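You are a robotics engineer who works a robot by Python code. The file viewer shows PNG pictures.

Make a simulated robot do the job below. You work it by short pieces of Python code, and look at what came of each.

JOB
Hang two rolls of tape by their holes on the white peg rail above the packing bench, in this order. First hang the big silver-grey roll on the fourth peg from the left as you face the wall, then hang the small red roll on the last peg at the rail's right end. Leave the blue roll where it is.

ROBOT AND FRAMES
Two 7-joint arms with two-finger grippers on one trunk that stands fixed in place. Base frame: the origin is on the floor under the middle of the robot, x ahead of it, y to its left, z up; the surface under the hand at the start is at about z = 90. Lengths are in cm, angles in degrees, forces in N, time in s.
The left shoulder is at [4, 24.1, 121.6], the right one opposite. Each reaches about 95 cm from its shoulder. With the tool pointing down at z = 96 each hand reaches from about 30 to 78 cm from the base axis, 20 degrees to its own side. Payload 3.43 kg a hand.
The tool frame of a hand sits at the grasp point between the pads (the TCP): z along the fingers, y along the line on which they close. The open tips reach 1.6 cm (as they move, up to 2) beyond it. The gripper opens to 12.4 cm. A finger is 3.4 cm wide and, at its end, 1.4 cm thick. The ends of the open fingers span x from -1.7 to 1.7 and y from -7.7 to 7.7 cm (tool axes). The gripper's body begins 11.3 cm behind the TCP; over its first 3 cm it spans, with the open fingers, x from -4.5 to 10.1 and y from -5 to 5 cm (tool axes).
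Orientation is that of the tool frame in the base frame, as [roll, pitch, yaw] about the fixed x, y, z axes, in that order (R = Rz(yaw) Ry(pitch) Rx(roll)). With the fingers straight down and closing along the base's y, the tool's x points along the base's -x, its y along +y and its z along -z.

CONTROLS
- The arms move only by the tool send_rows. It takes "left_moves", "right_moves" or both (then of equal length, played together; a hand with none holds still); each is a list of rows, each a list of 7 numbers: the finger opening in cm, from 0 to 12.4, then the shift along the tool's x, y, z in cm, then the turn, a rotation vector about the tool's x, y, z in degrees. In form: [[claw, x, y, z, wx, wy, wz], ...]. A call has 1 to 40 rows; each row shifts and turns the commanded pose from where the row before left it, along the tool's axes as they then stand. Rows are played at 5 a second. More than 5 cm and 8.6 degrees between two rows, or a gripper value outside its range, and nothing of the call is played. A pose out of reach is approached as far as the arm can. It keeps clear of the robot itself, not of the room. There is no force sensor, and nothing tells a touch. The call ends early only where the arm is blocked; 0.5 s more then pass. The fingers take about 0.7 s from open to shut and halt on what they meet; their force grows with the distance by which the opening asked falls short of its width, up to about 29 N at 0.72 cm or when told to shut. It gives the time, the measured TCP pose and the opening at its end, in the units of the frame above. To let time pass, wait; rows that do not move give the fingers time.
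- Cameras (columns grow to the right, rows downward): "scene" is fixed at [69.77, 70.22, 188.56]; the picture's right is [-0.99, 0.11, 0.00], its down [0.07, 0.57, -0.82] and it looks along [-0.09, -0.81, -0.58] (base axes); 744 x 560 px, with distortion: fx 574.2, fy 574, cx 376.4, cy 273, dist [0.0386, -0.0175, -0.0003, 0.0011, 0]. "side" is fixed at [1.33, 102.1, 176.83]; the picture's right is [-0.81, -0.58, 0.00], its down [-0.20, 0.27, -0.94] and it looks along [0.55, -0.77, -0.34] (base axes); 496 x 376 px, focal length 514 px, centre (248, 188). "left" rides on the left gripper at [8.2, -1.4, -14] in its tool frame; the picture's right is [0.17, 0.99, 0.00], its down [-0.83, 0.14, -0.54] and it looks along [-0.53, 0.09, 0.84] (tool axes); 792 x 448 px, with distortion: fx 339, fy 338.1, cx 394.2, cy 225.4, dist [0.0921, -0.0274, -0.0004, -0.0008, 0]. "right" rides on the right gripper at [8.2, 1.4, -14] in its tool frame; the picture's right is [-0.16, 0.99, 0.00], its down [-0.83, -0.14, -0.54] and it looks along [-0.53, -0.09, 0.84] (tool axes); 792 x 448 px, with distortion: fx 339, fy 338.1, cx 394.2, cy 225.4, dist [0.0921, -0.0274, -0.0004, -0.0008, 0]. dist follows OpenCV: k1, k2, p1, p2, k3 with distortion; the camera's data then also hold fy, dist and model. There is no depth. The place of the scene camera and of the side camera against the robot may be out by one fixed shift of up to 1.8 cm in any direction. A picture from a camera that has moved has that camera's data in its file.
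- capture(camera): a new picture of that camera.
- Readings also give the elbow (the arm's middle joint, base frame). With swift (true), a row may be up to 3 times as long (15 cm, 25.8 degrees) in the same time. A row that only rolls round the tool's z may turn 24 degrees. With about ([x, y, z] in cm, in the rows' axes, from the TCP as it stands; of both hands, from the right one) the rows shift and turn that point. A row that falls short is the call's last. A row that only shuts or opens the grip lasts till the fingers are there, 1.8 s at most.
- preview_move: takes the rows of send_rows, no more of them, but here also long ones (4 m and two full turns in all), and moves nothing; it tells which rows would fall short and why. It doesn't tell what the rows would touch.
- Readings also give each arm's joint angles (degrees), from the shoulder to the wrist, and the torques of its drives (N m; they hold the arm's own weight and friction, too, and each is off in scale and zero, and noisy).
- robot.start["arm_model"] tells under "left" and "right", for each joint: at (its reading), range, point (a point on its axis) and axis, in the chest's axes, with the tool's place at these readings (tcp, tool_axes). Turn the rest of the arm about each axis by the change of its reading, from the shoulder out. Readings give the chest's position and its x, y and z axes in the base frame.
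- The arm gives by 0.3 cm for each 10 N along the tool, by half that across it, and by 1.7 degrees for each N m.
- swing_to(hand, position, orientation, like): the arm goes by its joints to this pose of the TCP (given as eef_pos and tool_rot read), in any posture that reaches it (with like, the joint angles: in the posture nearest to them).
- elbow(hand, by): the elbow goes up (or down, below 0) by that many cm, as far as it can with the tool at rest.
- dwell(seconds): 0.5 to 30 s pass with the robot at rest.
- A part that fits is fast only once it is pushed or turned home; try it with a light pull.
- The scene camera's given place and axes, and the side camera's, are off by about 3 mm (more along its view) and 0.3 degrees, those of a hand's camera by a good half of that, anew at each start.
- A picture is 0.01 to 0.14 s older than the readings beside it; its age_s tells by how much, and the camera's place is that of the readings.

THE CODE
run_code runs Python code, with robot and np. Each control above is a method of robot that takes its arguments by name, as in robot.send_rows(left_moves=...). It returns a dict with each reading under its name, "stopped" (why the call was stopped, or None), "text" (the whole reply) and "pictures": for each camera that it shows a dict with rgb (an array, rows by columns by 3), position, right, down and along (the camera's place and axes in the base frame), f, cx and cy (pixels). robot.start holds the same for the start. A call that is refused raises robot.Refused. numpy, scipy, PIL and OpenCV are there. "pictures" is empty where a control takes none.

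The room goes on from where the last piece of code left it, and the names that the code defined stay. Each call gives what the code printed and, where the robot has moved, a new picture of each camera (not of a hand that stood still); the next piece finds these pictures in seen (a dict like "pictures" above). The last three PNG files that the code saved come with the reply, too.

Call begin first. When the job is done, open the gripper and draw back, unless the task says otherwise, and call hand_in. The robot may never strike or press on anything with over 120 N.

Request:
begin()

```text
The code runs in /workdir/runs/start0.
clock: 0.0
left_eef_pos: [32.31, 24.08, 130.88]
left_tool_rot: [-179.9, 0.0, 179.9]
left_width: 12.39
left_joint angles: [139.1, 52.5, -88.7, 112.3, -105.4, 149.3, -171.2]
left_joint torques: [12.31, -6.96, 5.42, -7.26, 0.08, 0.15, -0.16]
left_elbow: [20.06, 51.23, 140.39]
right_eef_pos: [42.49, -14.3, 130.99]
right_tool_rot: [180.0, 0.0, 179.9]
right_width: 12.37
right_joint angles: [137.2, 33.2, -98.1, 94.2, -97.6, 132.5, -165.0]
right_joint torques: [17.45, -2.59, 8.33, -6.8, -0.04, -0.09, -0.07]
right_elbow: [25.97, -41.45, 145.02]
chest position: [-0.03, 0.01, 121.56]
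chest axes: [[1.0, 0.0, 0.0], [0.0, 1.0, 0.0], [0.0, 0.0, 1.0]]
at 0 s; pictures: scene, right, left, side
```

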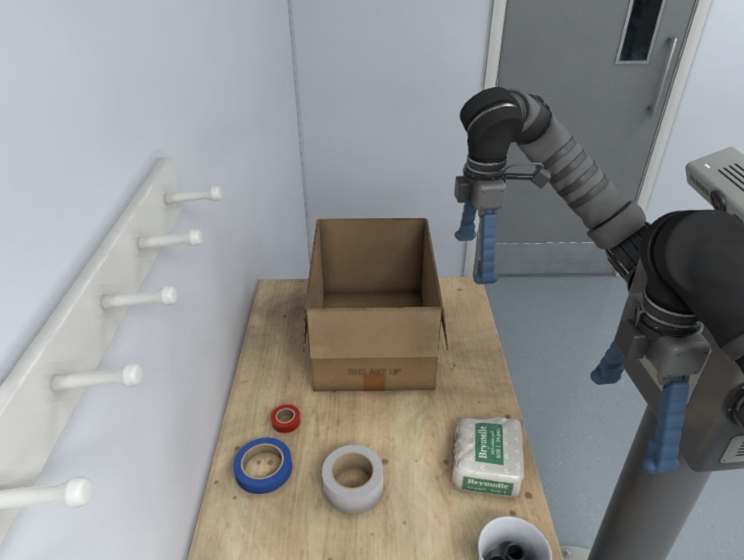

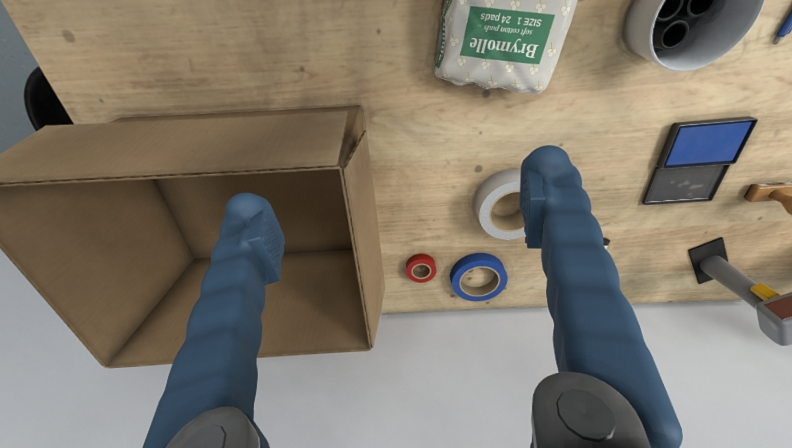

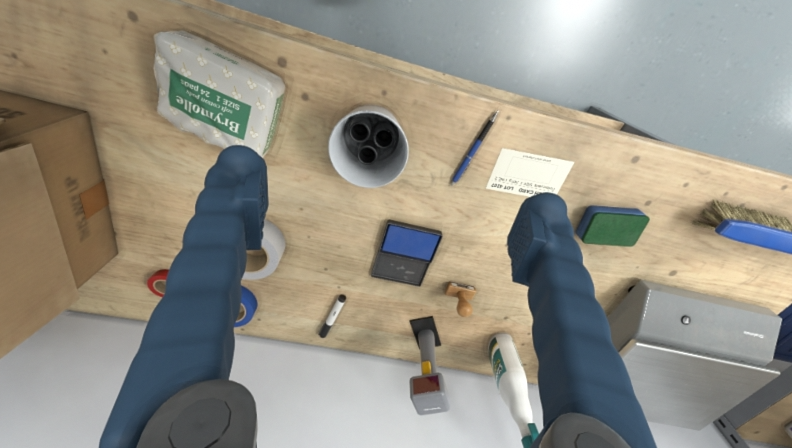

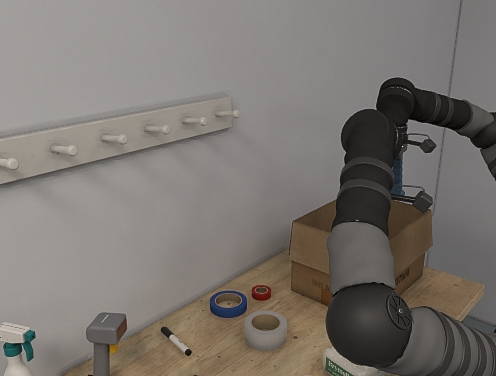

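```python
import numpy as np, cv2, json
from PIL import Image
print(robot.start.keys())
for k,v in robot.start['pictures'].items():
    print(k,{a:(b if a!='rgb' else b.shape) for a,b in v.items()})
print(robot.start['arm_model'])
print(robot.start['text'])
def save(p,name,box=None,s=2):
    im=Image.fromarray(p['rgb'])
    if box: im=im.crop(box)
    im=im.resize((int(im.width*s),int(im.height*s)),Image.LANCZOS); im.save(name)
P0=robot.start['pictures']
save(P0['scene'],'a.png'); save(P0['side'],'b.png',s=3); save(P0['right'],'c.png')
```

```text
dict_keys(['stopped', 'text', 'clock', 'left_eef_pos', 'left_tool_rot', 'left_width', 'left_joint angles', 'left_joint torques', 'left_elbow', 'right_eef_pos', 'right_tool_rot', 'right_width', 'right_joint angles', 'right_joint torques', 'right_elbow', 'chest position', 'chest axes', 'pictures', 'arm_model'])
scene {'position': array([ 69.77,  70.22, 188.56]), 'right': array([-0.9935,  0.1138,  0.    ]), 'down': array([ 0.0658,  0.5742, -0.8161]), 'along': array([-0.0929, -0.8108, -0.578 ]), 'f': 574.2, 'cx': 376.4, 'cy': 273.0, 'fy': 574.0, 'dist': array([ 0.0386, -0.0175, -0.0003,  0.0011,  0.    ]), 'model': 'radial', 'age_s': 0.044, 'rgb': (560, 744, 3)}
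right {'position': array([ 34.42, -12.86, 145.11]), 'right': array([ 0.1667,  0.986 , -0.    ]), 'down': array([ 0.8305, -0.1405,  0.5391]), 'along': array([ 0.5315, -0.0899, -0.8423]), 'f': 339.0, 'cx': 394.2, 'cy': 225.4, 'fy': 338.1, 'dist': array([ 0.0921, -0.0274, -0.0004, -0.0008,  0.    ]), 'model': 'radial', 'age_s': 0.032, 'rgb': (448, 792, 3)}
left {'position': array([ 24.23,  22.79, 145.01]), 'right': array([-1.655e-01,  9.862e-01, -2.000e-04]), 'down': array([0.8306, 0.1395, 0.5391]), 'along': array([ 0.5317,  0.0891, -0.8423]), 'f': 339.0, 'cx': 394.2, 'cy': 225.4, 'fy': 338.1, 'dist': array([ 0.0921, -0.0274, -0.0004, -0.0008,  0.    ]), 'model': 'radial', 'age_s': 0.043, 'rgb': (448, 792, 3)}
side {'position': array([  1.33, 102.1 , 176.83]), 'right': array([-0.8131, -0.5822,  0.    ]), 'down': array([-0.1963,  0.2742, -0.9414]), 'along': array([ 0.5481, -0.7654, -0.3373]), 'f': 513.6, 'cx': 248.0, 'cy': 188.0, 'age_s': 0.047, 'rgb': (376, 496, 3)}
{'left': {'at': [139.09, 52.53, -88.67, 112.27, -105.44, 149.26, -171.17], 'range': [[-66.0, 170.0], [-23.0, 147.0], [-147.0, 147.0], [2.0, 144.0], [-164.0, 164.0], [-164.0, 164.0], [-172.0, 172.0]], 'point': [[4.0, 16.83, 0.0], [4.0, 24.12, 0.0], [8.38, 32.85, 5.05], [20.16, 51.29, 18.76], [25.25, 43.67, 25.02], [32.34, 24.14, 33.95], [32.35, 24.13, 28.45]], 'axis': [[0.0, -1.0, 0.0], [-0.7557, 0.0, 0.6549], [-0.3984, -0.7937, -0.4598], [0.7676, -0.0141, -0.6408], [-0.3137, 0.8636, -0.3947], [0.1327, 0.8559, 0.4999], [-0.0002, 0.0004, 1.0]], 'slides': [False, False, False, False, False, False, False], 'tcp': [32.35, 24.13, 9.45], 'tool_axes': [[-1.0, 0.0, -0.0002], [0.0, 1.0, -0.0004], [0.0002, -0.0004, -1.0]]}, 'right': {'at': [137.19, 33.24, -98.08, 94.18, -97.65, 132.49, -164.97], 'range': [[-66.0, 170.0], [-23.0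, 147.0], [-147.0, 147.0], [2.0, 144.0], [-164.0, 164.0], [-164.0, 164.0], [-172.0, 172.0]], 'point': [[4.0, -16.84, 0.0], [4.0, -24.13, 0.0], [10.25, -30.15, 6.74], [26.29, -41.62, 23.42], [32.74, -33.92, 28.14], [42.45, -14.33, 33.96], [42.45, -14.32, 28.46]], 'axis': [[0.0, -1.0, 0.0], [0.7336, 0.0, -0.6796], [0.5684, -0.5482, 0.6136], [-0.674, 0.1176, 0.7293], [0.4293, 0.8658, 0.2571], [-0.2236, 0.8369, -0.4996], [0.0002, 0.0008, -1.0]], 'slides': [False, False, False, False, False, False, False], 'tcp': [42.46, -14.31, 9.46], 'tool_axes': [[-1.0, 0.0009, -0.0002], [0.0009, 1.0, 0.0008], [0.0002, 0.0008, -1.0]]}}
clock: 0.0
left_eef_pos: [32.31, 24.08, 130.88]
left_tool_rot: [-179.9, 0.0, 179.9]
left_width: 12.39
left_joint angles: [139.1, 52.5, -88.7, 112.3, -105.4, 149.3, -171.2]
left_joint torques: [12.31, -6.96, 5.42, -7.26, 0.08, 0.15, -0.16]
left_elbow: [20.06, 51.23, 140.39]
right_eef_pos: [42.49, -14.3, 130.99]
right_tool_rot: [180.0, 0.0, 179.9]
right_width: 12.37
right_joint angles: [137.2, 33.2, -98.1, 94.2, -97.6, 132.5, -165.0]
right_joint torques: [17.45, -2.59, 8.33, -6.8, -0.04, -0.09, -0.07]
right_elbow: [25.97, -41.45, 145.02]
chest position: [-0.03, 0.01, 121.56]
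chest axes: [[1.0, 0.0, 0.0], [0.0, 1.0, 0.0], [0.0, 0.0, 1.0]]
at 0 s; pictures: a.png, b.png, c.png
```

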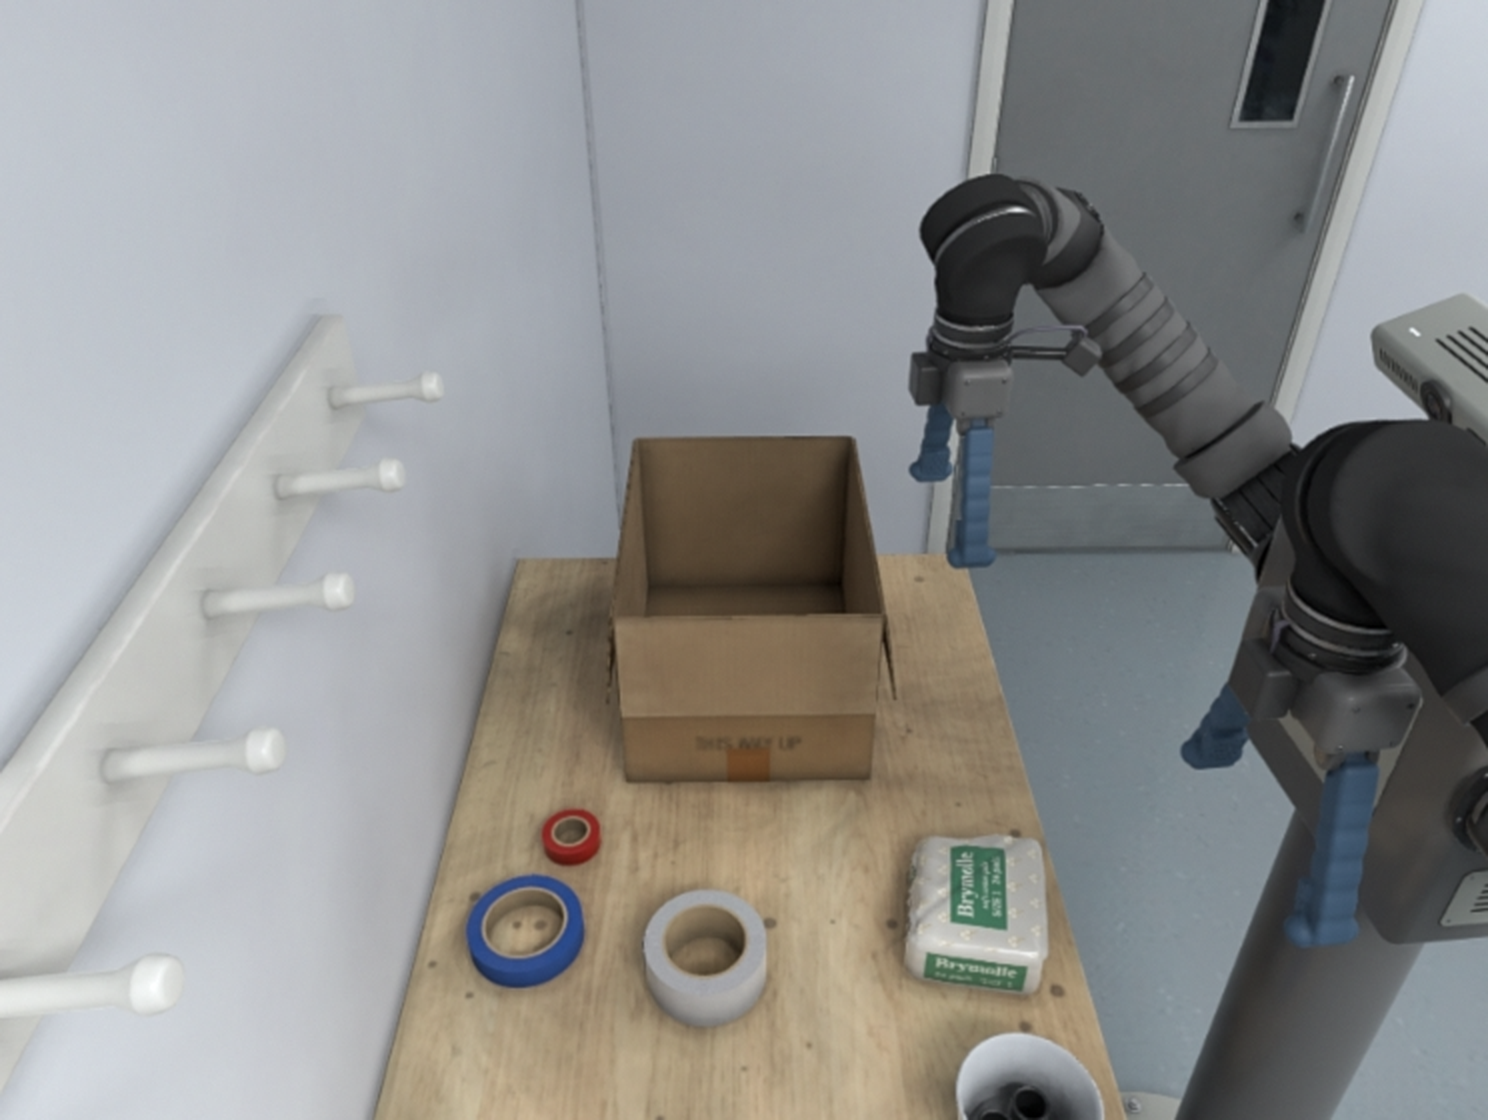

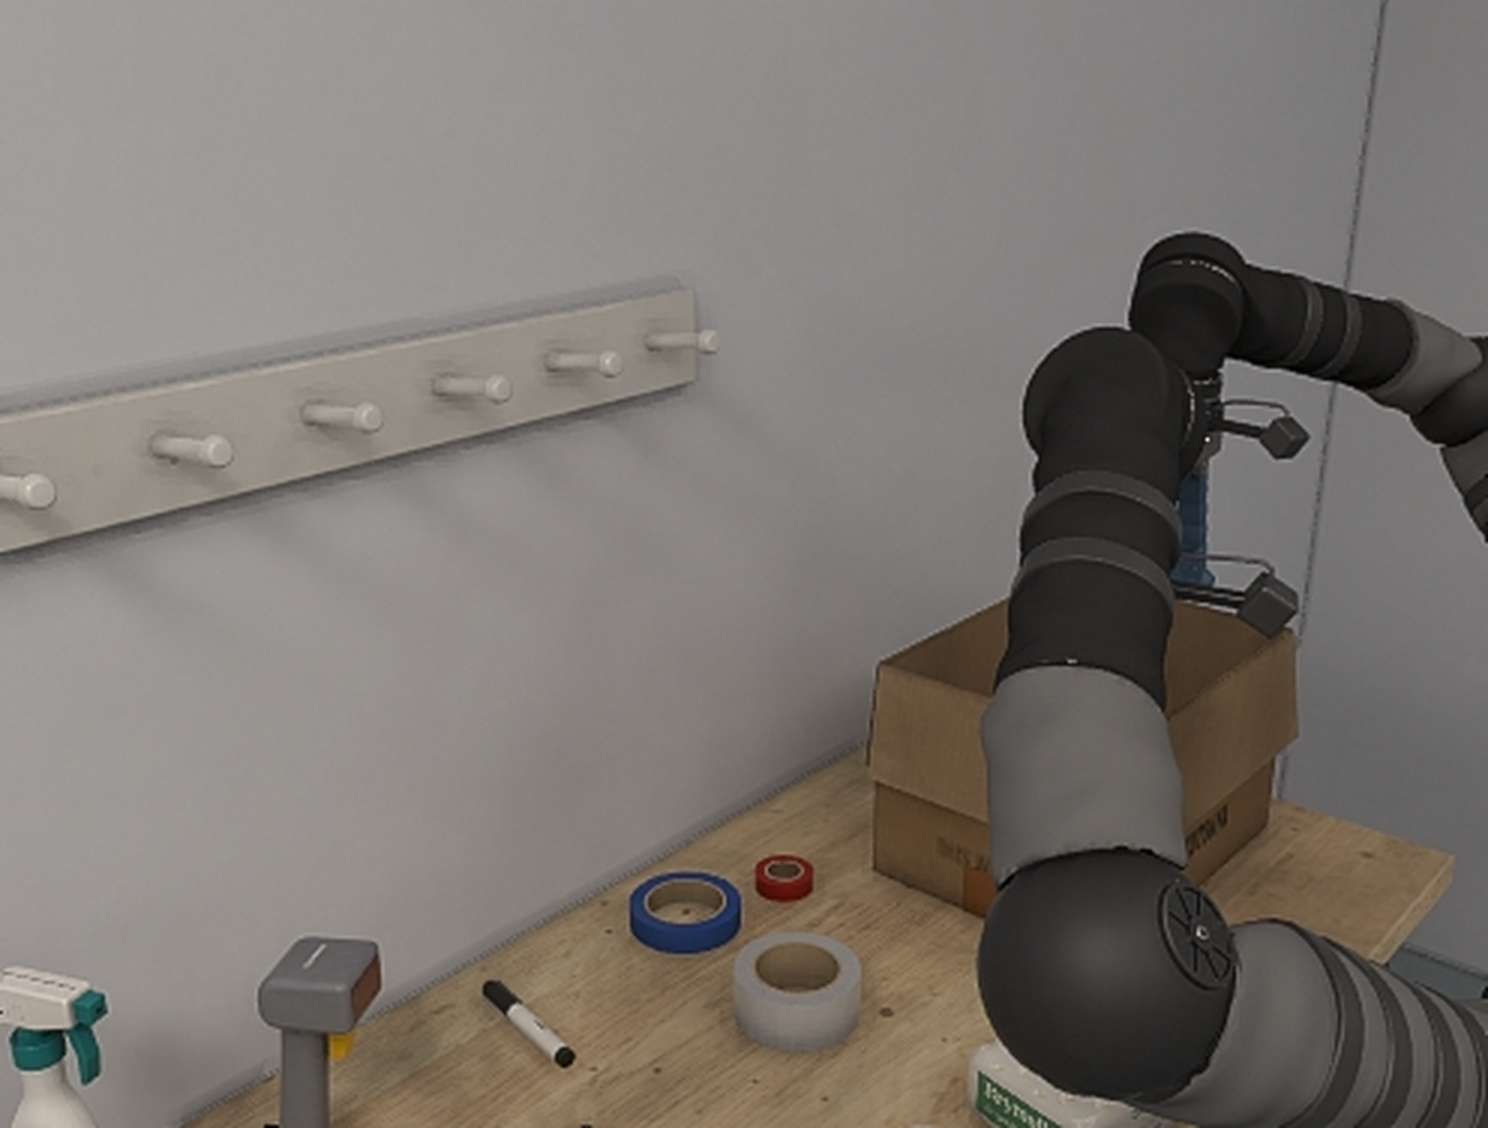

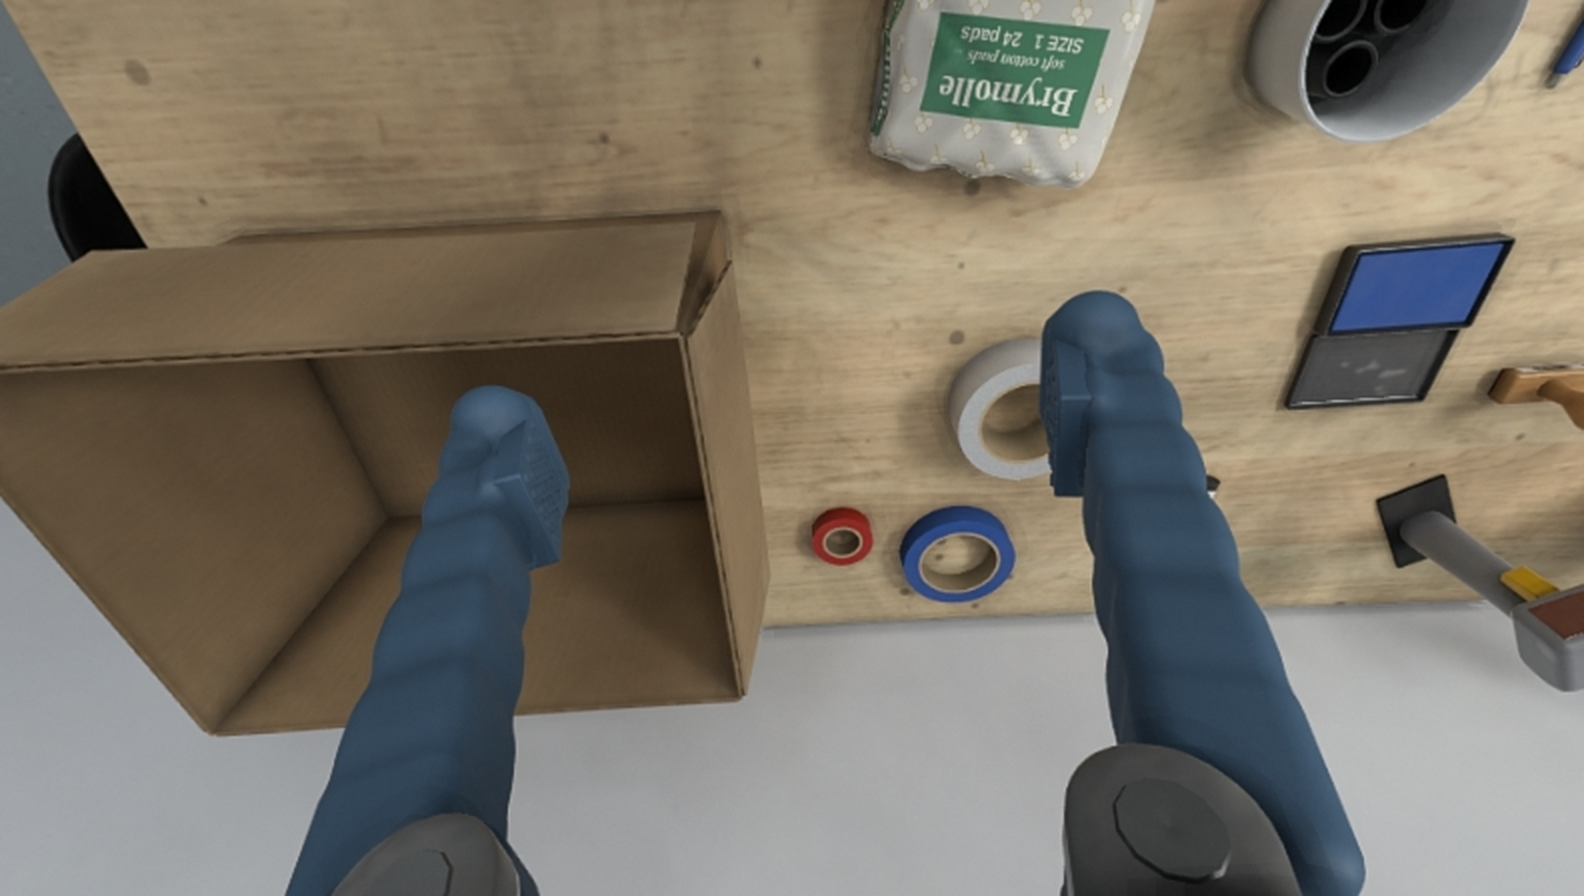

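```python
from scipy.spatial.transform import Rotation as Rot
np.set_printoptions(precision=2,suppress=True,linewidth=150)
def KD(p):
    K=np.array([[p['f'],0,p['cx']],[0,p.get('fy',p['f']),p['cy']],[0,0,1.]])
    return K,np.array(p.get('dist',np.zeros(5)),float)
def camR(p):
    M=np.array([p['right'],p['down'],p['along']],float).T
    U,_,Vt=np.linalg.svd(M); return U@Vt
def ray(p,u,v):
    K,D=KD(p)
    n=cv2.undistortPoints(np.array([[[u,v]]],float),K,D)[0,0]
    d=camR(p)@np.array([n[0],n[1],1.]); return np.array(p['position'],float),d/np.linalg.norm(d)
def proj(p,X):
    K,D=KD(p); X=np.atleast_2d(np.array(X,float))
    Xc=(X-p['position'])@camR(p)
    return cv2.projectPoints(Xc,np.zeros(3),np.zeros(3),K,D)[0][:,0]
def onplane(p,u,v,val,ax=2):
    o,d=ray(p,u,v); return o+d*(val-o[ax])/d[ax]
def tri(obs):
    A=np.zeros((3,3));b=np.zeros(3);rs=[]
    for p,u,v in obs:
        o,d=ray(p,u,v);M=np.eye(3)-np.outer(d,d);A+=M;b+=M@o;rs.append((M,o))
    X=np.linalg.solve(A,b)
    return X,np.array([np.linalg.norm(M@(X-o)) for M,o in rs])
sc=[(430,386),(391,474),(338,591),(265,750),(157,983)]
sd=[(708,342),(610,363),(499,388),(369,417),(217,451),(38,491)]
for a,b in zip(sc,sd):
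    print(tri([(P0['scene'],a[0]/2,a[1]/2),(P0['side'],b[0]/3,b[1]/3)]))
print('bases')
for a,b in zip([(335,397),(281,486),(208,604),(110,766)],[(650,342),(552,362),(438,385),(308,412)]):
    print(tri([(P0['scene'],a[0]/2,a[1]/2),(P0['side'],b[0]/3,b[1]/3)]))
print('rolls')
for n,a,b,c in [('red',(571,831),(784,871),(842,541)),('blue',(525,921),(686,901),(957,561)),('grey',(705,940),(797,967),(1020,424))]:
    print(n,tri([(P0['scene'],a[0]/2,a[1]/2),(P0['side'],b[0]/3,b[1]/3),(P0['right'],c[0]/2,c[1]/2)]))
    print(n,tri([(P0['scene'],a[0]/2,a[1]/2),(P0['side'],b[0]/3,b[1]/3)]))
print('table edge at wall',onplane(P0['right'],900/2,622/2,90),onplane(P0['right'],1400/2,605/2,90),onplane(P0['scene'],518/2,560/2,90),onplane(P0['scene'],380/2,1110/2,90))
print('box',tri([(P0['scene'],615/2,617/2),(P0['right'],745/2,697/2)]),tri([(P0['scene'],883/2,615/2),(P0['right'],683/2,335/2)]))
```

```text
(array([ 84.98,  -9.13, 148.54]), array([0.05, 0.05]))
(array([ 86.07,   3.39, 148.64]), array([0.01, 0.01]))
(array([ 87.29,  15.7 , 148.56]), array([0.09, 0.09]))
(array([ 88.48,  28.15, 148.58]), array([0.11, 0.11]))
(array([ 89.68,  40.61, 148.61]), array([0.13, 0.13]))
bases
(array([ 92.13,  -9.64, 147.67]), array([0.14, 0.14]))
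(array([ 93.42,   2.63, 147.7 ]), array([0.06, 0.06]))
(array([ 94.74,  15.16, 147.77]), array([0., 0.]))
(array([ 95.92,  27.68, 147.83]), array([0.03, 0.03]))
rolls
red (array([ 79.78, -14.91,  92.03]), array([0.14, 0.27, 0.19]))
red (array([ 79.64, -14.33,  92.58]), array([0.06, 0.06]))
blue (array([84.04, -3.64, 92.48]), array([0.17, 0.35, 0.26]))
blue (array([83.85, -3.04, 93.16]), array([0.11, 0.11]))
grey (array([66.86,  1.96, 94.68]), array([0.45, 0.36, 0.26]))
grey (array([66.56,  2.94, 95.63]), array([0.12, 0.12]))
table edge at wall [ 94.26 -10.06  90.  ] [99.32 42.17 90.  ] [ 88.36 -68.43  90.  ] [95.93 12.79 90.  ]
box (array([ 73.29, -22.53, 114.52]), array([0.13, 0.13])) (array([ 46.13, -19.87, 114.7 ]), array([0.16, 0.16]))
at 0 s; pictures: none, as the robot has not moved
```

```python
S={k:v for k,v in robot.start.items()}
GR={'left':12.4,'right':12.4}
def upd(r):
    for k,v in r.items():
        if k not in('pictures',): S[k]=v
    return r
def pose(h):
    return np.array(S[h+'_eef_pos'],float),Rot.from_euler('xyz',S[h+'_tool_rot'],degrees=True).as_matrix()
RD=np.diag([-1.,1,-1])
def ori(pitch,yaw=0,roll=0):
    # pitch: tool z swung from straight down toward +x; yaw about base z; roll about tool z
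    return Rot.from_euler('z',yaw,degrees=True).as_matrix()@Rot.from_euler('y',-pitch,degrees=True).as_matrix()@RD@Rot.from_euler('z',roll,degrees=True).as_matrix()
def mkrows(p0,R0,p1,R1,g,step=3.0,ang=6.0):
    rv=Rot.from_matrix(R0.T@R1).as_rotvec()
    n=int(max(1,np.ceil(np.linalg.norm(p1-p0)/step),np.ceil(np.degrees(np.linalg.norm(rv))/ang)))
    rows=[];R=R0.copy();dR=Rot.from_rotvec(rv/n).as_matrix()
    for i in range(n):
        rows.append([float(g)]+list(map(float,R.T@((p1-p0)/n)))+list(map(float,np.degrees(rv/n))));R=R@dR
    return rows
def path(h,wps,g=None,step=3.0,ang=6.0):
    p,R=pose(h);rows=[]
    if g is None:g=GR[h]
    for p1,R1 in wps:
        p1=np.array(p1,float) if p1 is not None else p
        R1=R if R1 is None else R1
        rows+=mkrows(p,R,p1,R1,g,step,ang);p,R=p1,R1
    return rows
def prev(h,wps,**k):
    rows=path(h,wps,step=k.get('step',400),ang=k.get('ang',170))
    r=robot.preview_move(**{h+'_moves':rows});print(r['text']);return r
def status(h):
    print(h,'pos',S[h+'_eef_pos'],'rot',S[h+'_tool_rot'],'w',S[h+'_width'],'\n  q',S[h+'_joint angles'],'tau',S[h+'_joint torques'],'elbow',S[h+'_elbow'],'stopped',S.get('stopped'))
def go(h,wps,g=None,step=3.0,ang=6.0):
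    if g is not None:GR[h]=g
    rows=path(h,wps,g,step,ang)
    for i in range(0,len(rows),40):
        r=upd(robot.send_rows(**{h+'_moves':rows[i:i+40]}))
        if r['stopped']: print('STOPPED',r['stopped']);break
    status(h);return r
def grip(h,g,n=1):
    GR[h]=g
    r=upd(robot.send_rows(**{h+'_moves':[[g,0,0,0,0,0,0]]*n}));status(h);return r
def cap(c):
    r=robot.capture(camera=c);return r['pictures'][c]
print(ori(0),ori(65))
r=prev('left',[([48,32,142],ori(65,0))])
print(r.keys())
```

```text
[[-1.  0.  0.]
 [ 0.  1.  0.]
 [ 0.  0. -1.]] [[-0.42  0.    0.91]
 [ 0.    1.    0.  ]
 [-0.91  0.   -0.42]]
every row is in reach
dict_keys(['stopped', 'text', 'every row is in reach', 'pictures'])
at 0 s; pictures: scene, side
```

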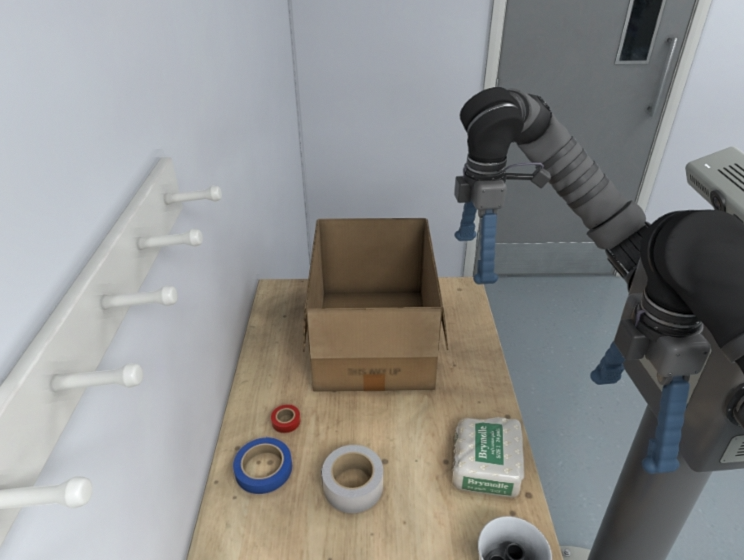

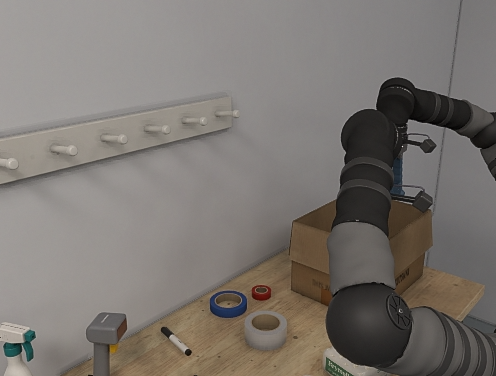

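```python
r=go('left',[([52,32,142],ori(75,0))])
L1=cap('left');save(L1,'a.png')
```

```text
left pos [52.1, 32.04, 142.23] rot [179.2, 75.0, 179.5] w 12.39 
  q [134.0, 70.6, -85.6, 126.2, -140.4, 91.3, -149.3] tau [10.59, -8.37, 6.27, -6.5, -0.97, -0.73, -0.1] elbow [14.66, 57.72, 132.05] stopped None
at 3 s; pictures: scene, left, side, a.png
```

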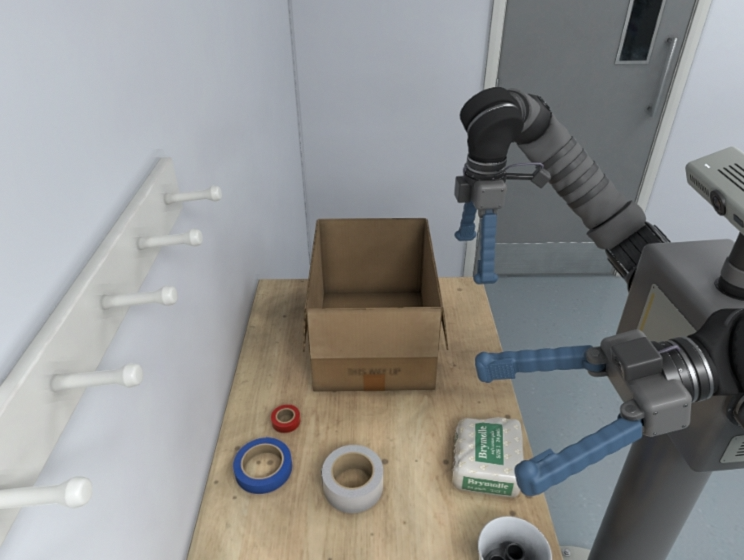

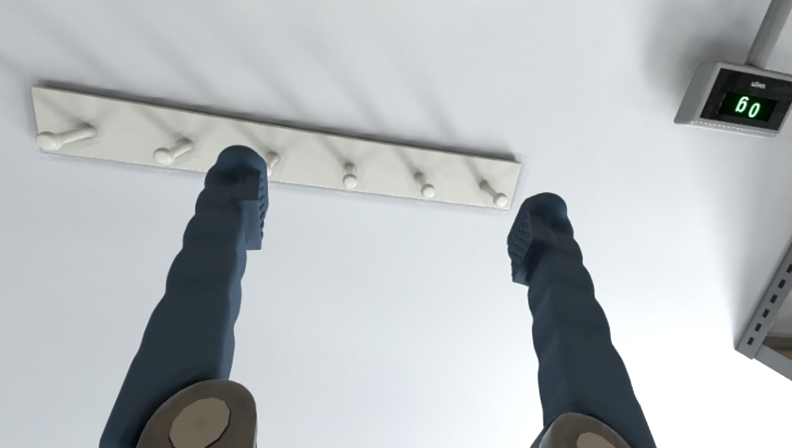

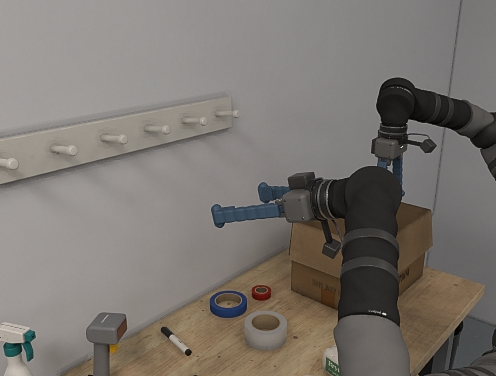

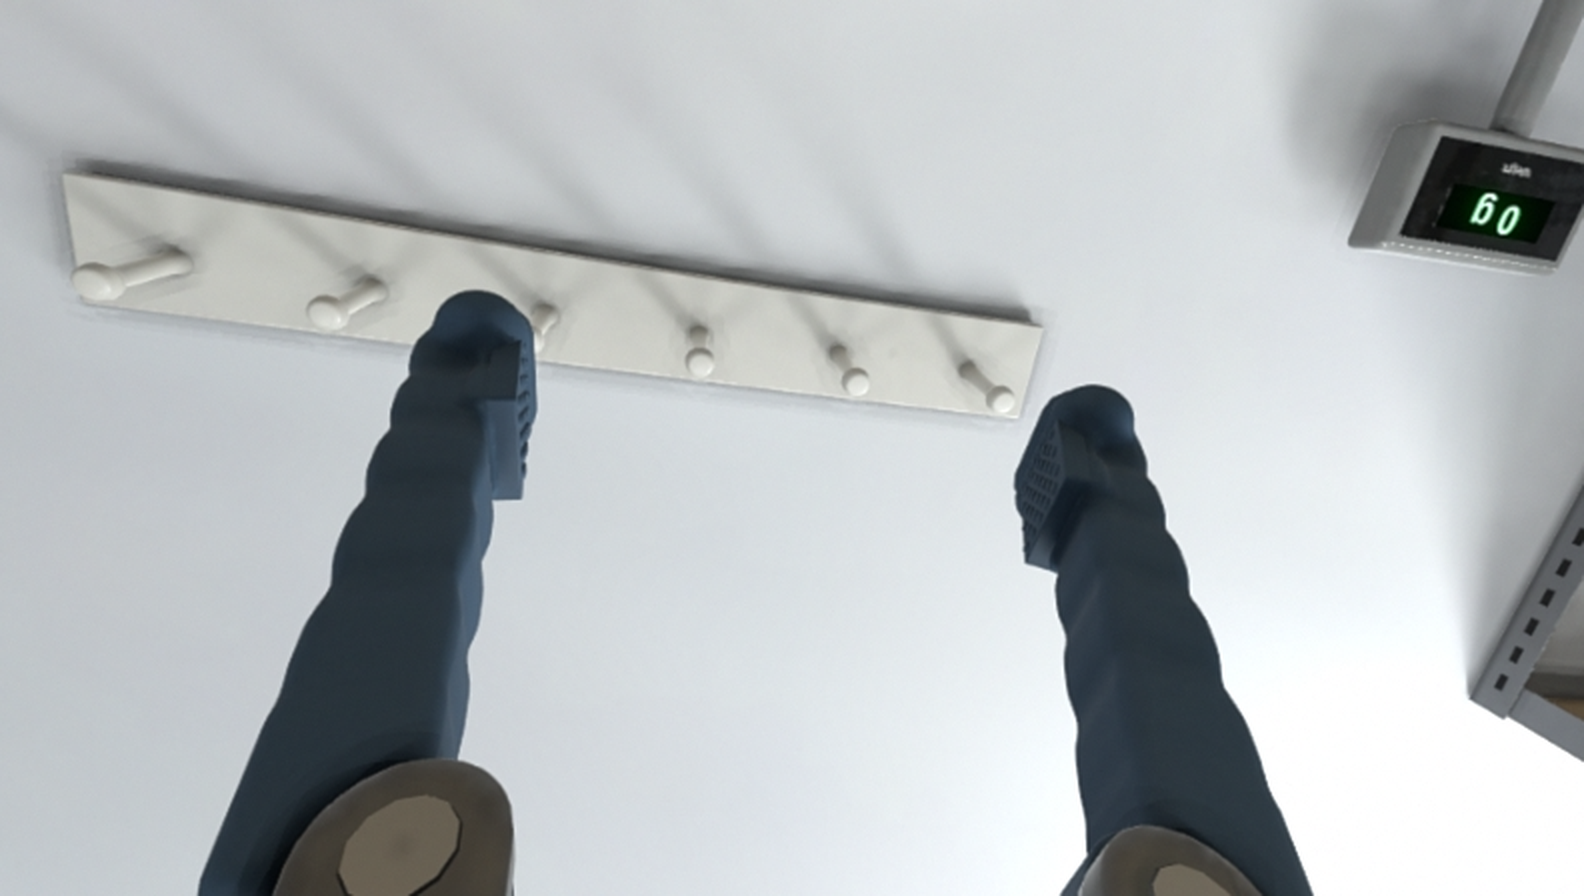

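```python
YW=-5.45
r=go('left',[([72,17,150],ori(80,YW))])
L2=cap('left');save(L2,'a.png')
r=go('left',[([72,6,156],ori(70,-15))])
L3=cap('left');save(L3,'b.png')
r=go('left',[([72,28,156],ori(70,-15))])
L4=cap('left');save(L4,'c.png')
```

```text
left pos [72.07, 17.04, 150.03] rot [-178.0, 79.9, 176.3] w 12.39 
  q [124.2, 36.2, -86.4, 87.1, -144.4, 72.3, -144.2] tau [20.25, -2.39, 7.93, -5.25, -0.85, -0.71, -0.09] elbow [30.01, 43.33, 139.37] stopped None
left pos [71.82, 6.09, 155.86] rot [179.6, 69.9, 164.6] w 12.39 
  q [129.9, 17.1, -83.1, 59.7, -124.0, 76.5, -166.6] tau [20.97, 0.56, 6.2, -4.64, -0.55, -0.82, -0.09] elbow [31.52, 32.08, 144.9] stopped None
left pos [71.81, 19.95, 156.17] rot [-179.4, 70.7, 165.8] w 12.39 
  q [145.0, 30.1, -113.6, 64.7, -89.6, 57.0, -171.9] tau [18.68, -5.03, 5.95, -7.28, -0.36, -0.66, -0.16] elbow [24.18, 40.07, 148.31] stopped None
at 9 s; pictures: scene, left, side, a.png, b.png, c.png
```

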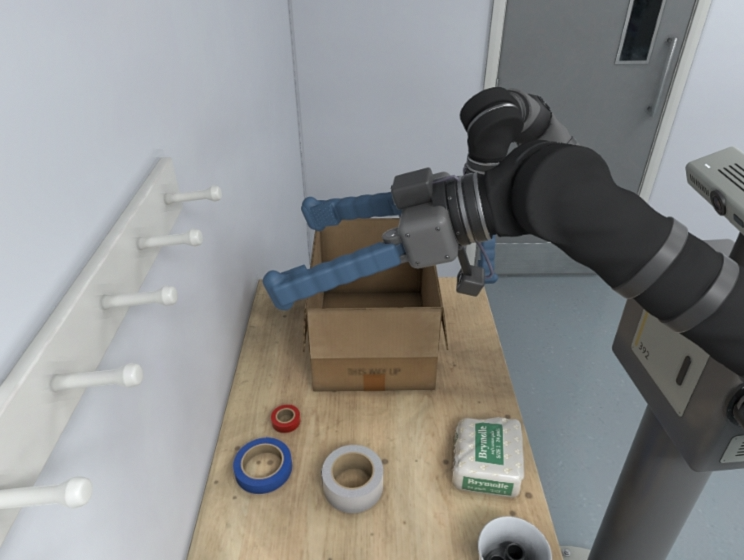

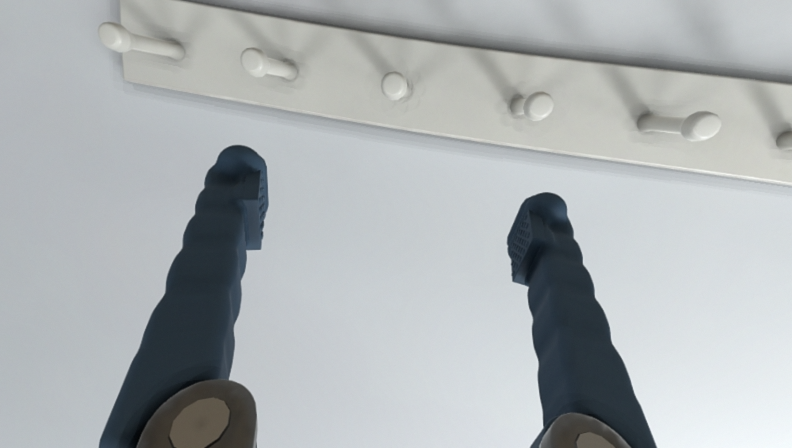

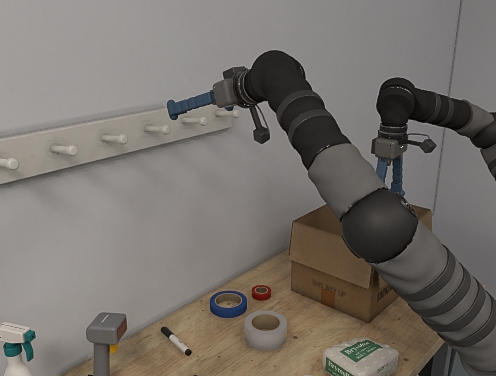

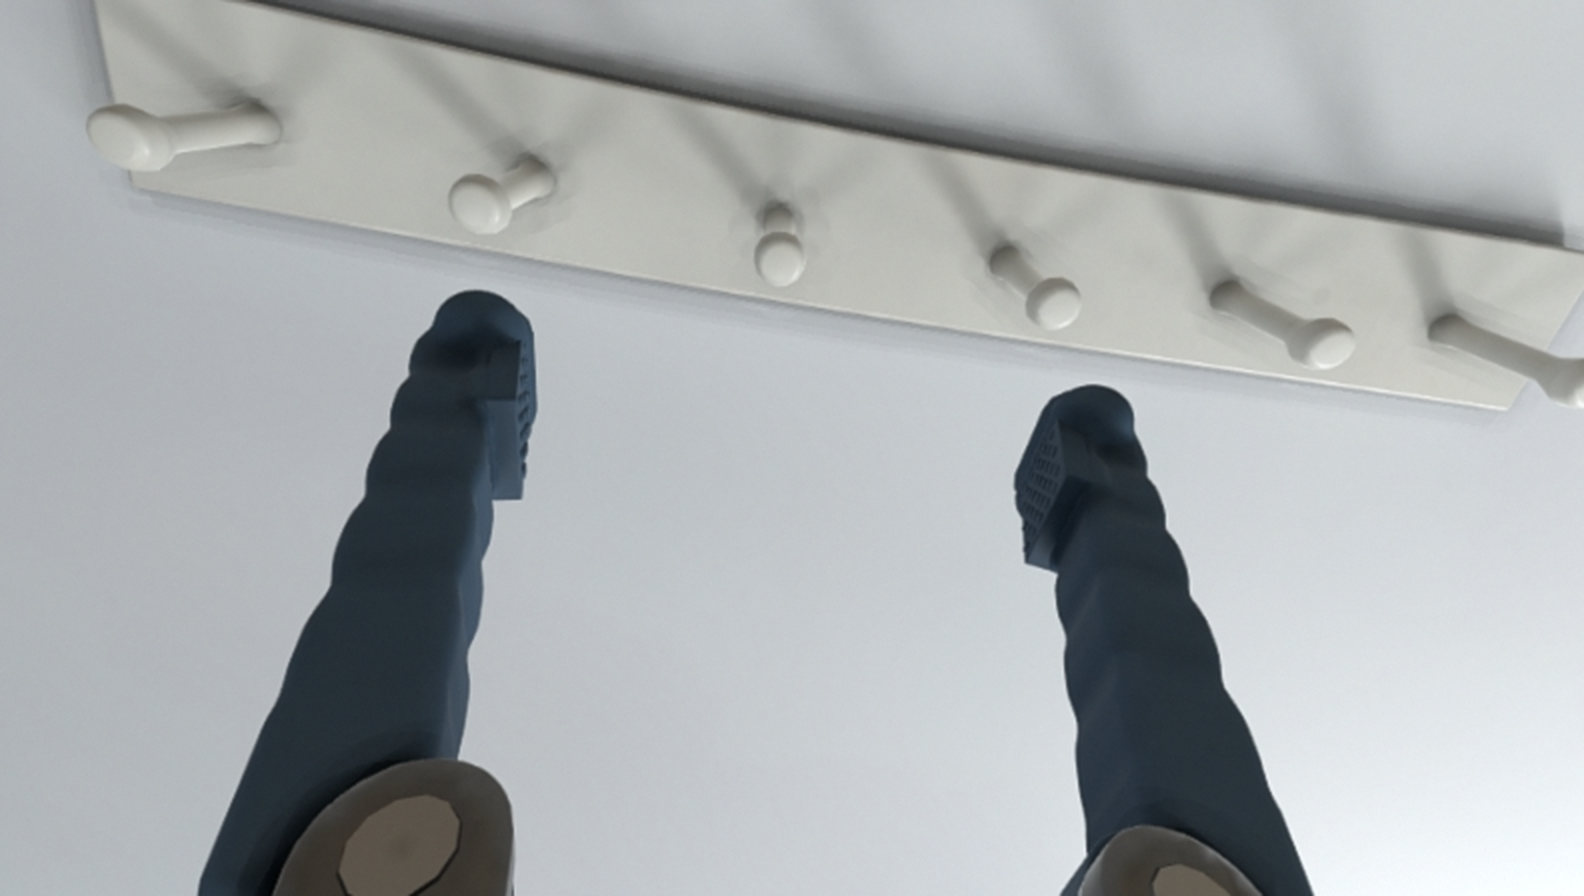

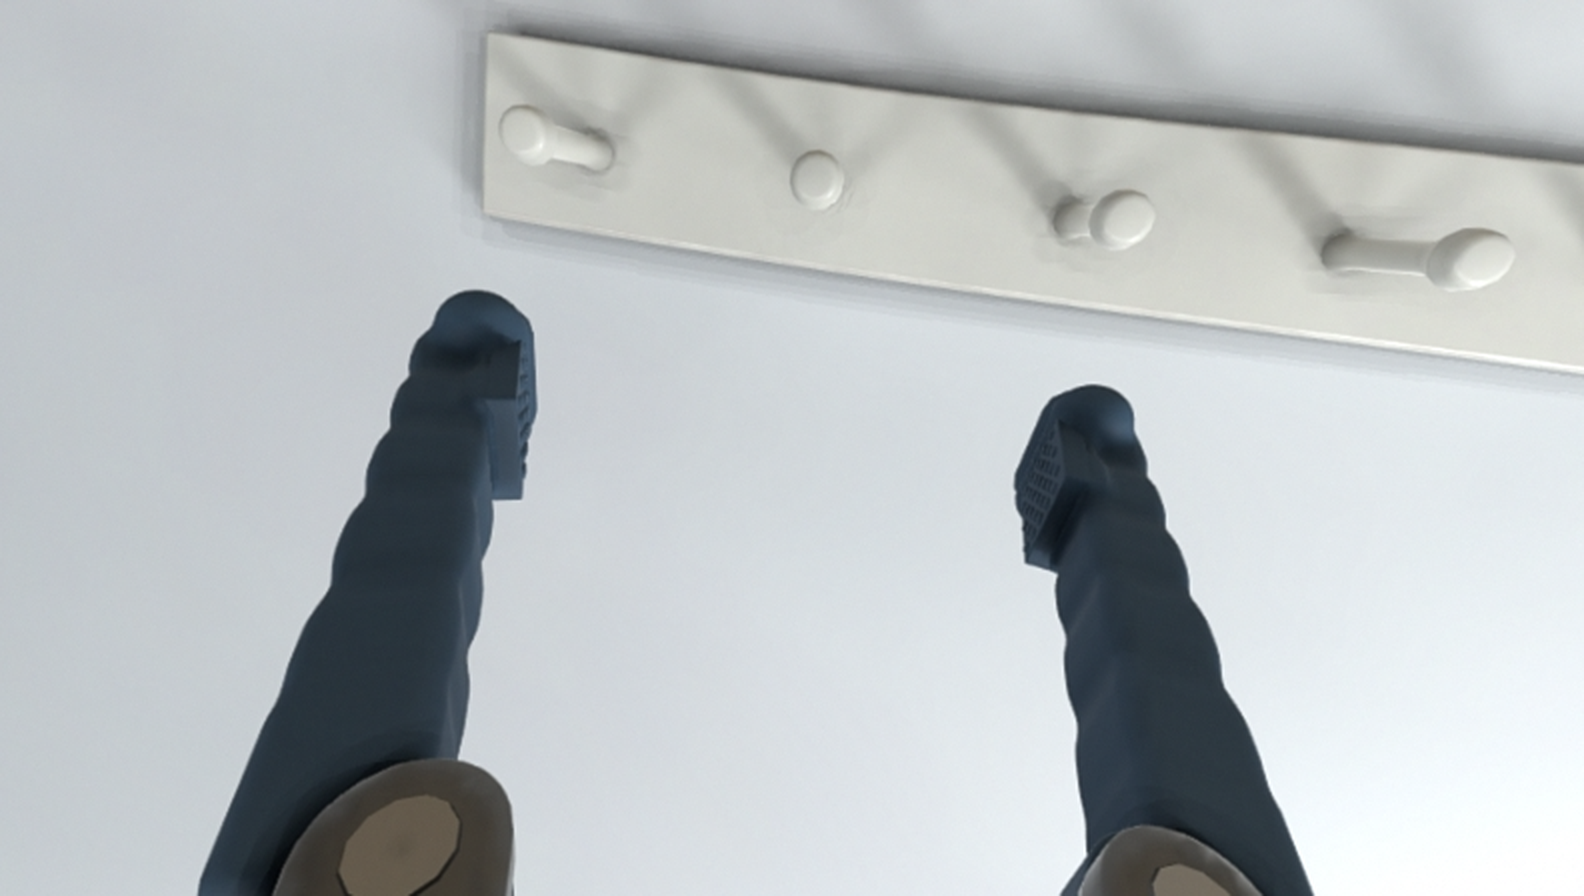

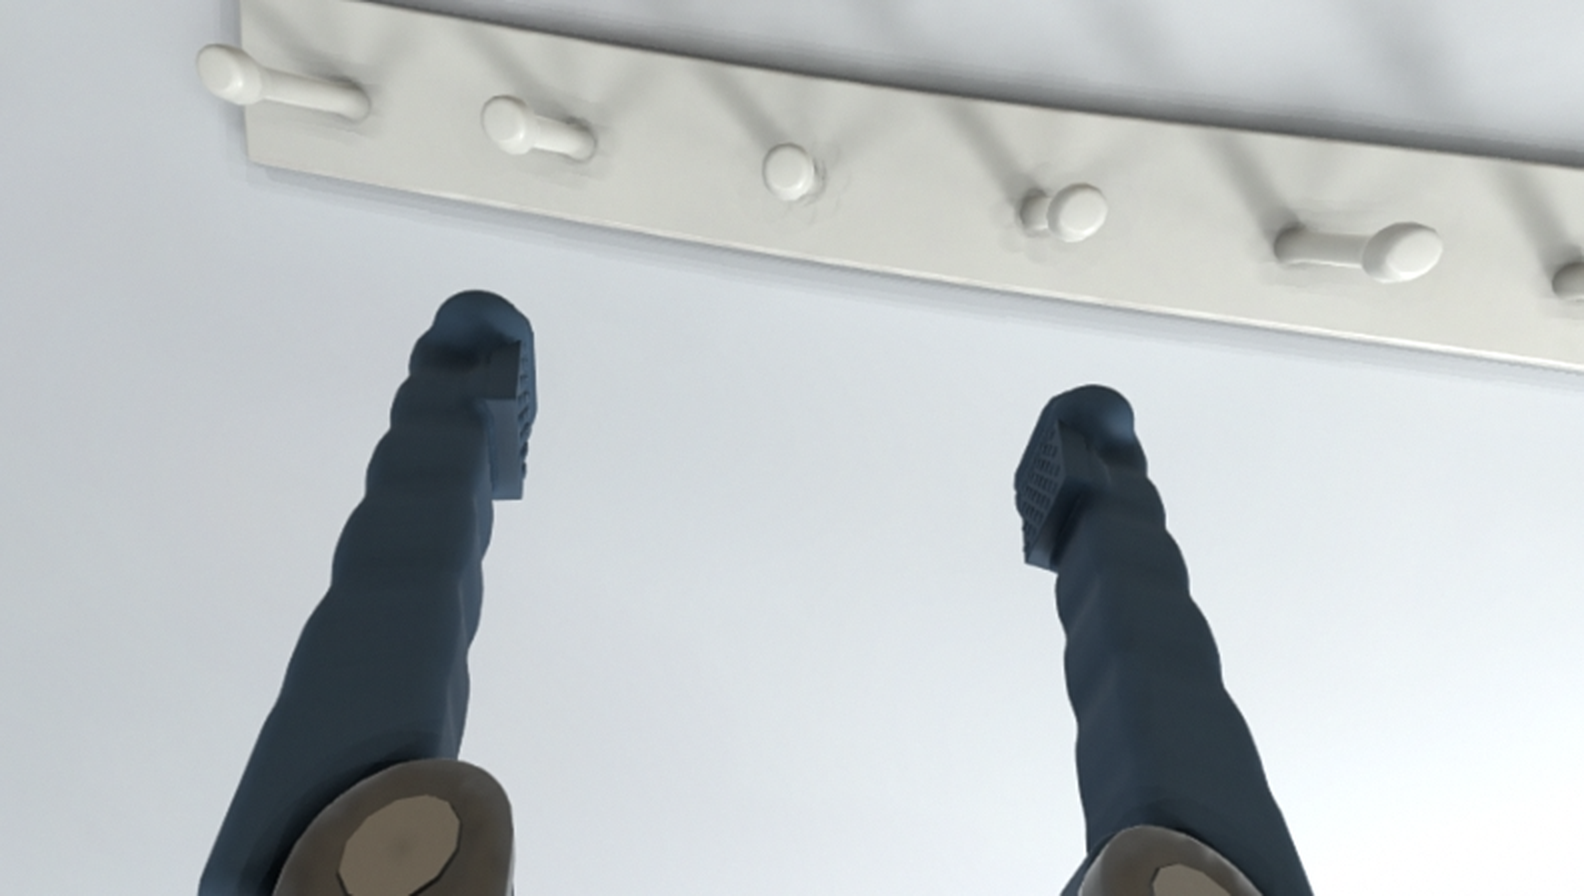

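```python
print(r['text'])
H={6:[(L2,130,137),(L3,526,135),(L4,230,74),(L1,98,281)],5:[(L2,480,204),(L3,817,180),(L4,510,125),(L1,327,312)],4:[(L2,780,259),(L3,1122,220),(L4,788,171)],3:[(L2,1053,303),(L3,1470,259),(L4,1076,212),(L1,700,362)],2:[(L2,1321,343),(L4,1402,252),(L1,855,381)]}
PH={}
for k,o in H.items():
    X,e=tri([(p,u/2,v/2) for p,u,v in o]);PH[k]=X;print(k,X,e)
B={6:[(L2,258,123),(L3,596,152),(L4,351,101)],5:[(L2,535,177),(L4,578,142)],4:[(L2,779,220),(L3,1072,219)],3:[(L2,1007,263),(L3,1342,253),(L4,1037,212)]}
for k,o in B.items():
    X,e=tri([(p,u/2,v/2) for p,u,v in o]);print('base',k,X,e,X-PH[k])
print('corners',tri([(L3,488/2,33/2),(L1,64/2,174/2)]),tri([(L3,484/2,213/2),(L2,133/2,187/2),(L4,249/2,160/2)]))
print('head dia',51/2/339*np.linalg.norm(PH[4]-L2['position']),54/2/339*np.linalg.norm(PH[5]-L3['position']),'shaft',34/2/339*(np.linalg.norm(PH[4]-L2['position'])+6.5))
```

```text
clock: 9.1
left_eef_pos: [71.81, 19.95, 156.17]
left_tool_rot: [-179.4, 70.7, 165.8]
left_width: 12.39
left_joint angles: [145.0, 30.1, -113.6, 64.7, -89.6, 57.0, -171.9]
left_joint torques: [18.68, -5.03, 5.95, -7.28, -0.36, -0.66, -0.16]
left_elbow: [24.18, 40.07, 148.31]
left hand out of reach, approached as far as the arm can: row 6 (row 6: joint 7 at its end (1 is at the shoulder); short by 2.4 cm and 0.0 degrees)
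right_eef_pos: [42.47, -14.3, 131.0]
right_tool_rot: [179.9, 0.0, 179.9]
right_width: 12.37
right_joint angles: [137.2, 33.2, -98.1, 94.2, -97.6, 132.5, -165.0]
right_joint torques: [17.61, -3.1, 8.37, -5.73, -0.02, -0.03, -0.13]
right_elbow: [25.97, -41.45, 145.02]
left joints allow a turn about the tool's z of: [0.0, -340.0]
chest position: [-0.04, 0.01, 121.56]
chest axes: [[1.0, 0.0, 0.0001], [0.0, 1.0, 0.0], [-0.0001, 0.0, 1.0]]
6 [ 85.16  -9.71 147.97] [0.21 0.04 0.07 0.22]
5 [ 86.37   2.84 147.93] [0.23 0.1  0.1  0.11]
4 [ 87.61  15.3  147.9 ] [0.17 0.1  0.11]
3 [ 88.96  27.81 147.85] [0.17 0.13 0.06 0.09]
2 [ 90.35  40.34 147.82] [0.07 0.1  0.04]
base 6 [ 92.17 -10.29 147.08] [0.16 0.09 0.12] [ 7.01 -0.58 -0.9 ]
base 5 [ 94.64   1.53 146.99] [0.07 0.07] [ 8.27 -1.31 -0.94]
base 4 [ 94.5   14.44 146.84] [0.14 0.14] [ 6.89 -0.86 -1.05]
base 3 [ 96.1   27.   146.97] [0.08 0.05 0.05] [ 7.14 -0.81 -0.88]
corners (array([ 91.86, -16.23, 142.31]), array([0.12, 0.12])) (array([ 91.78, -16.3 , 151.08]), array([0.08, 0.19, 0.13]))
head dia 2.3480143728472402 2.4953775894510737 shaft 1.89130161729639
at 9 s; pictures: none, as the robot has not moved
```

```python
def go(h,wps,g=None,step=3.0,ang=6.0):
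    if g is not None:GR[h]=g
    rows=path(h,wps,g,step,ang)
    for i in range(0,len(rows),40):
        r=upd(robot.send_rows(**{h+'_moves':rows[i:i+40]}))
        bad=[l for l in r['text'].split('\n') if 'reach' in l or 'short' in l or 'block' in l]
        if r['stopped'] or bad: print('STOPPED',r['stopped'],bad);break
    status(h);return r
for yw in (-30,-15,0):
  for pt in (0,10):
    print(yw,pt,end=' ')
    prev('left',[([68,14,150],ori(70,-10)),([64,6,120],ori(pt,yw)),([66.8,2,93],ori(pt,yw))])
```

```text
-30 0 left hand would fall short: row 2, 3 (row 2: joint 7 at its end (1 is at the shoulder); short by 18.1 cm and 42.0 degrees; another posture of the arm reaches the last pose)
-30 10 left hand would fall short: row 2, 3 (row 2: joint 7 at its end (1 is at the shoulder); short by 14.3 cm and 29.0 degrees; another posture of the arm reaches the last pose)
-15 0 left hand would fall short: row 2, 3 (row 2: joint 7 at its end (1 is at the shoulder); short by 13.4 cm and 30.0 degrees; another posture of the arm reaches the last pose)
-15 10 left hand would fall short: row 2, 3 (row 2: joint 7 at its end (1 is at the shoulder); short by 6.1 cm and 12.0 degrees; another posture of the arm reaches the last pose)
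0 0 left hand would fall short: row 2, 3 (row 2: joint 7 at its end (1 is at the shoulder); short by 5.9 cm and 13.0 degrees; another posture of the arm reaches the last pose)
0 10 every row is in reach
at 9 s; pictures: scene, side
```

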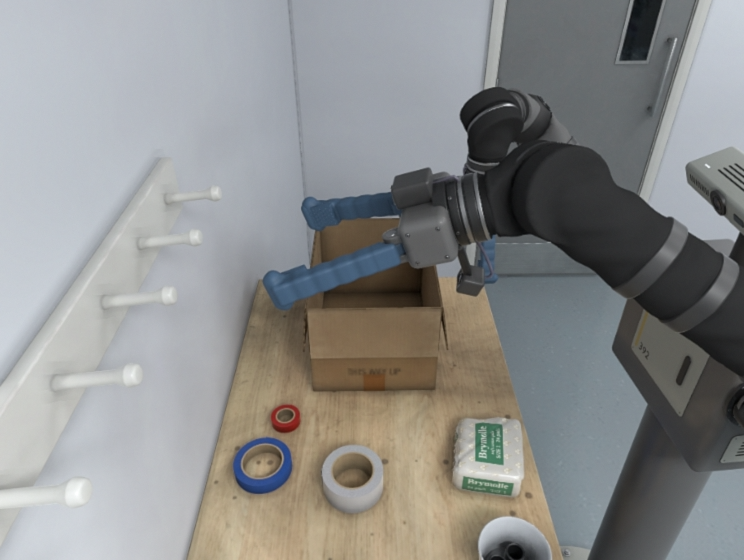

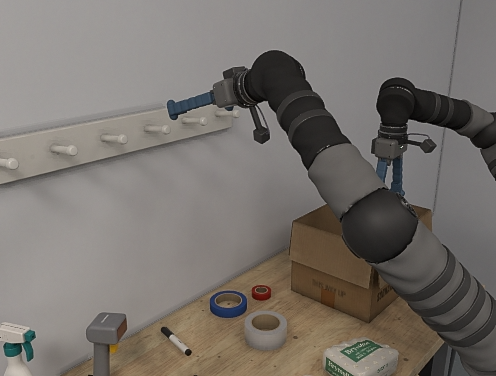

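```python
wps=[([68,14,150],ori(70,-10,-30)),([64,6,120],ori(0,0,-40)),([66.8,2,110],ori(0,0,-40))]
rr=prev('left',wps+[([66.8,2,92.5],ori(0,0,-40))])
if 'every row' in rr['text']:
    r=go('left',wps)
    G1=cap('left');save(G1,'a.png')
```

```text
every row is in reach
left pos [66.72, 2.32, 109.94] rot [179.6, 0.1, -139.9] w 12.39 
  q [113.4, -4.0, -126.9, 39.9, -79.2, 104.9, -138.5] tau [27.41, 3.28, 4.06, -7.86, 0.1, 0.09, -0.13] elbow [38.2, 19.16, 134.65] stopped None
at 14 s; pictures: scene, left, side, a.png
```

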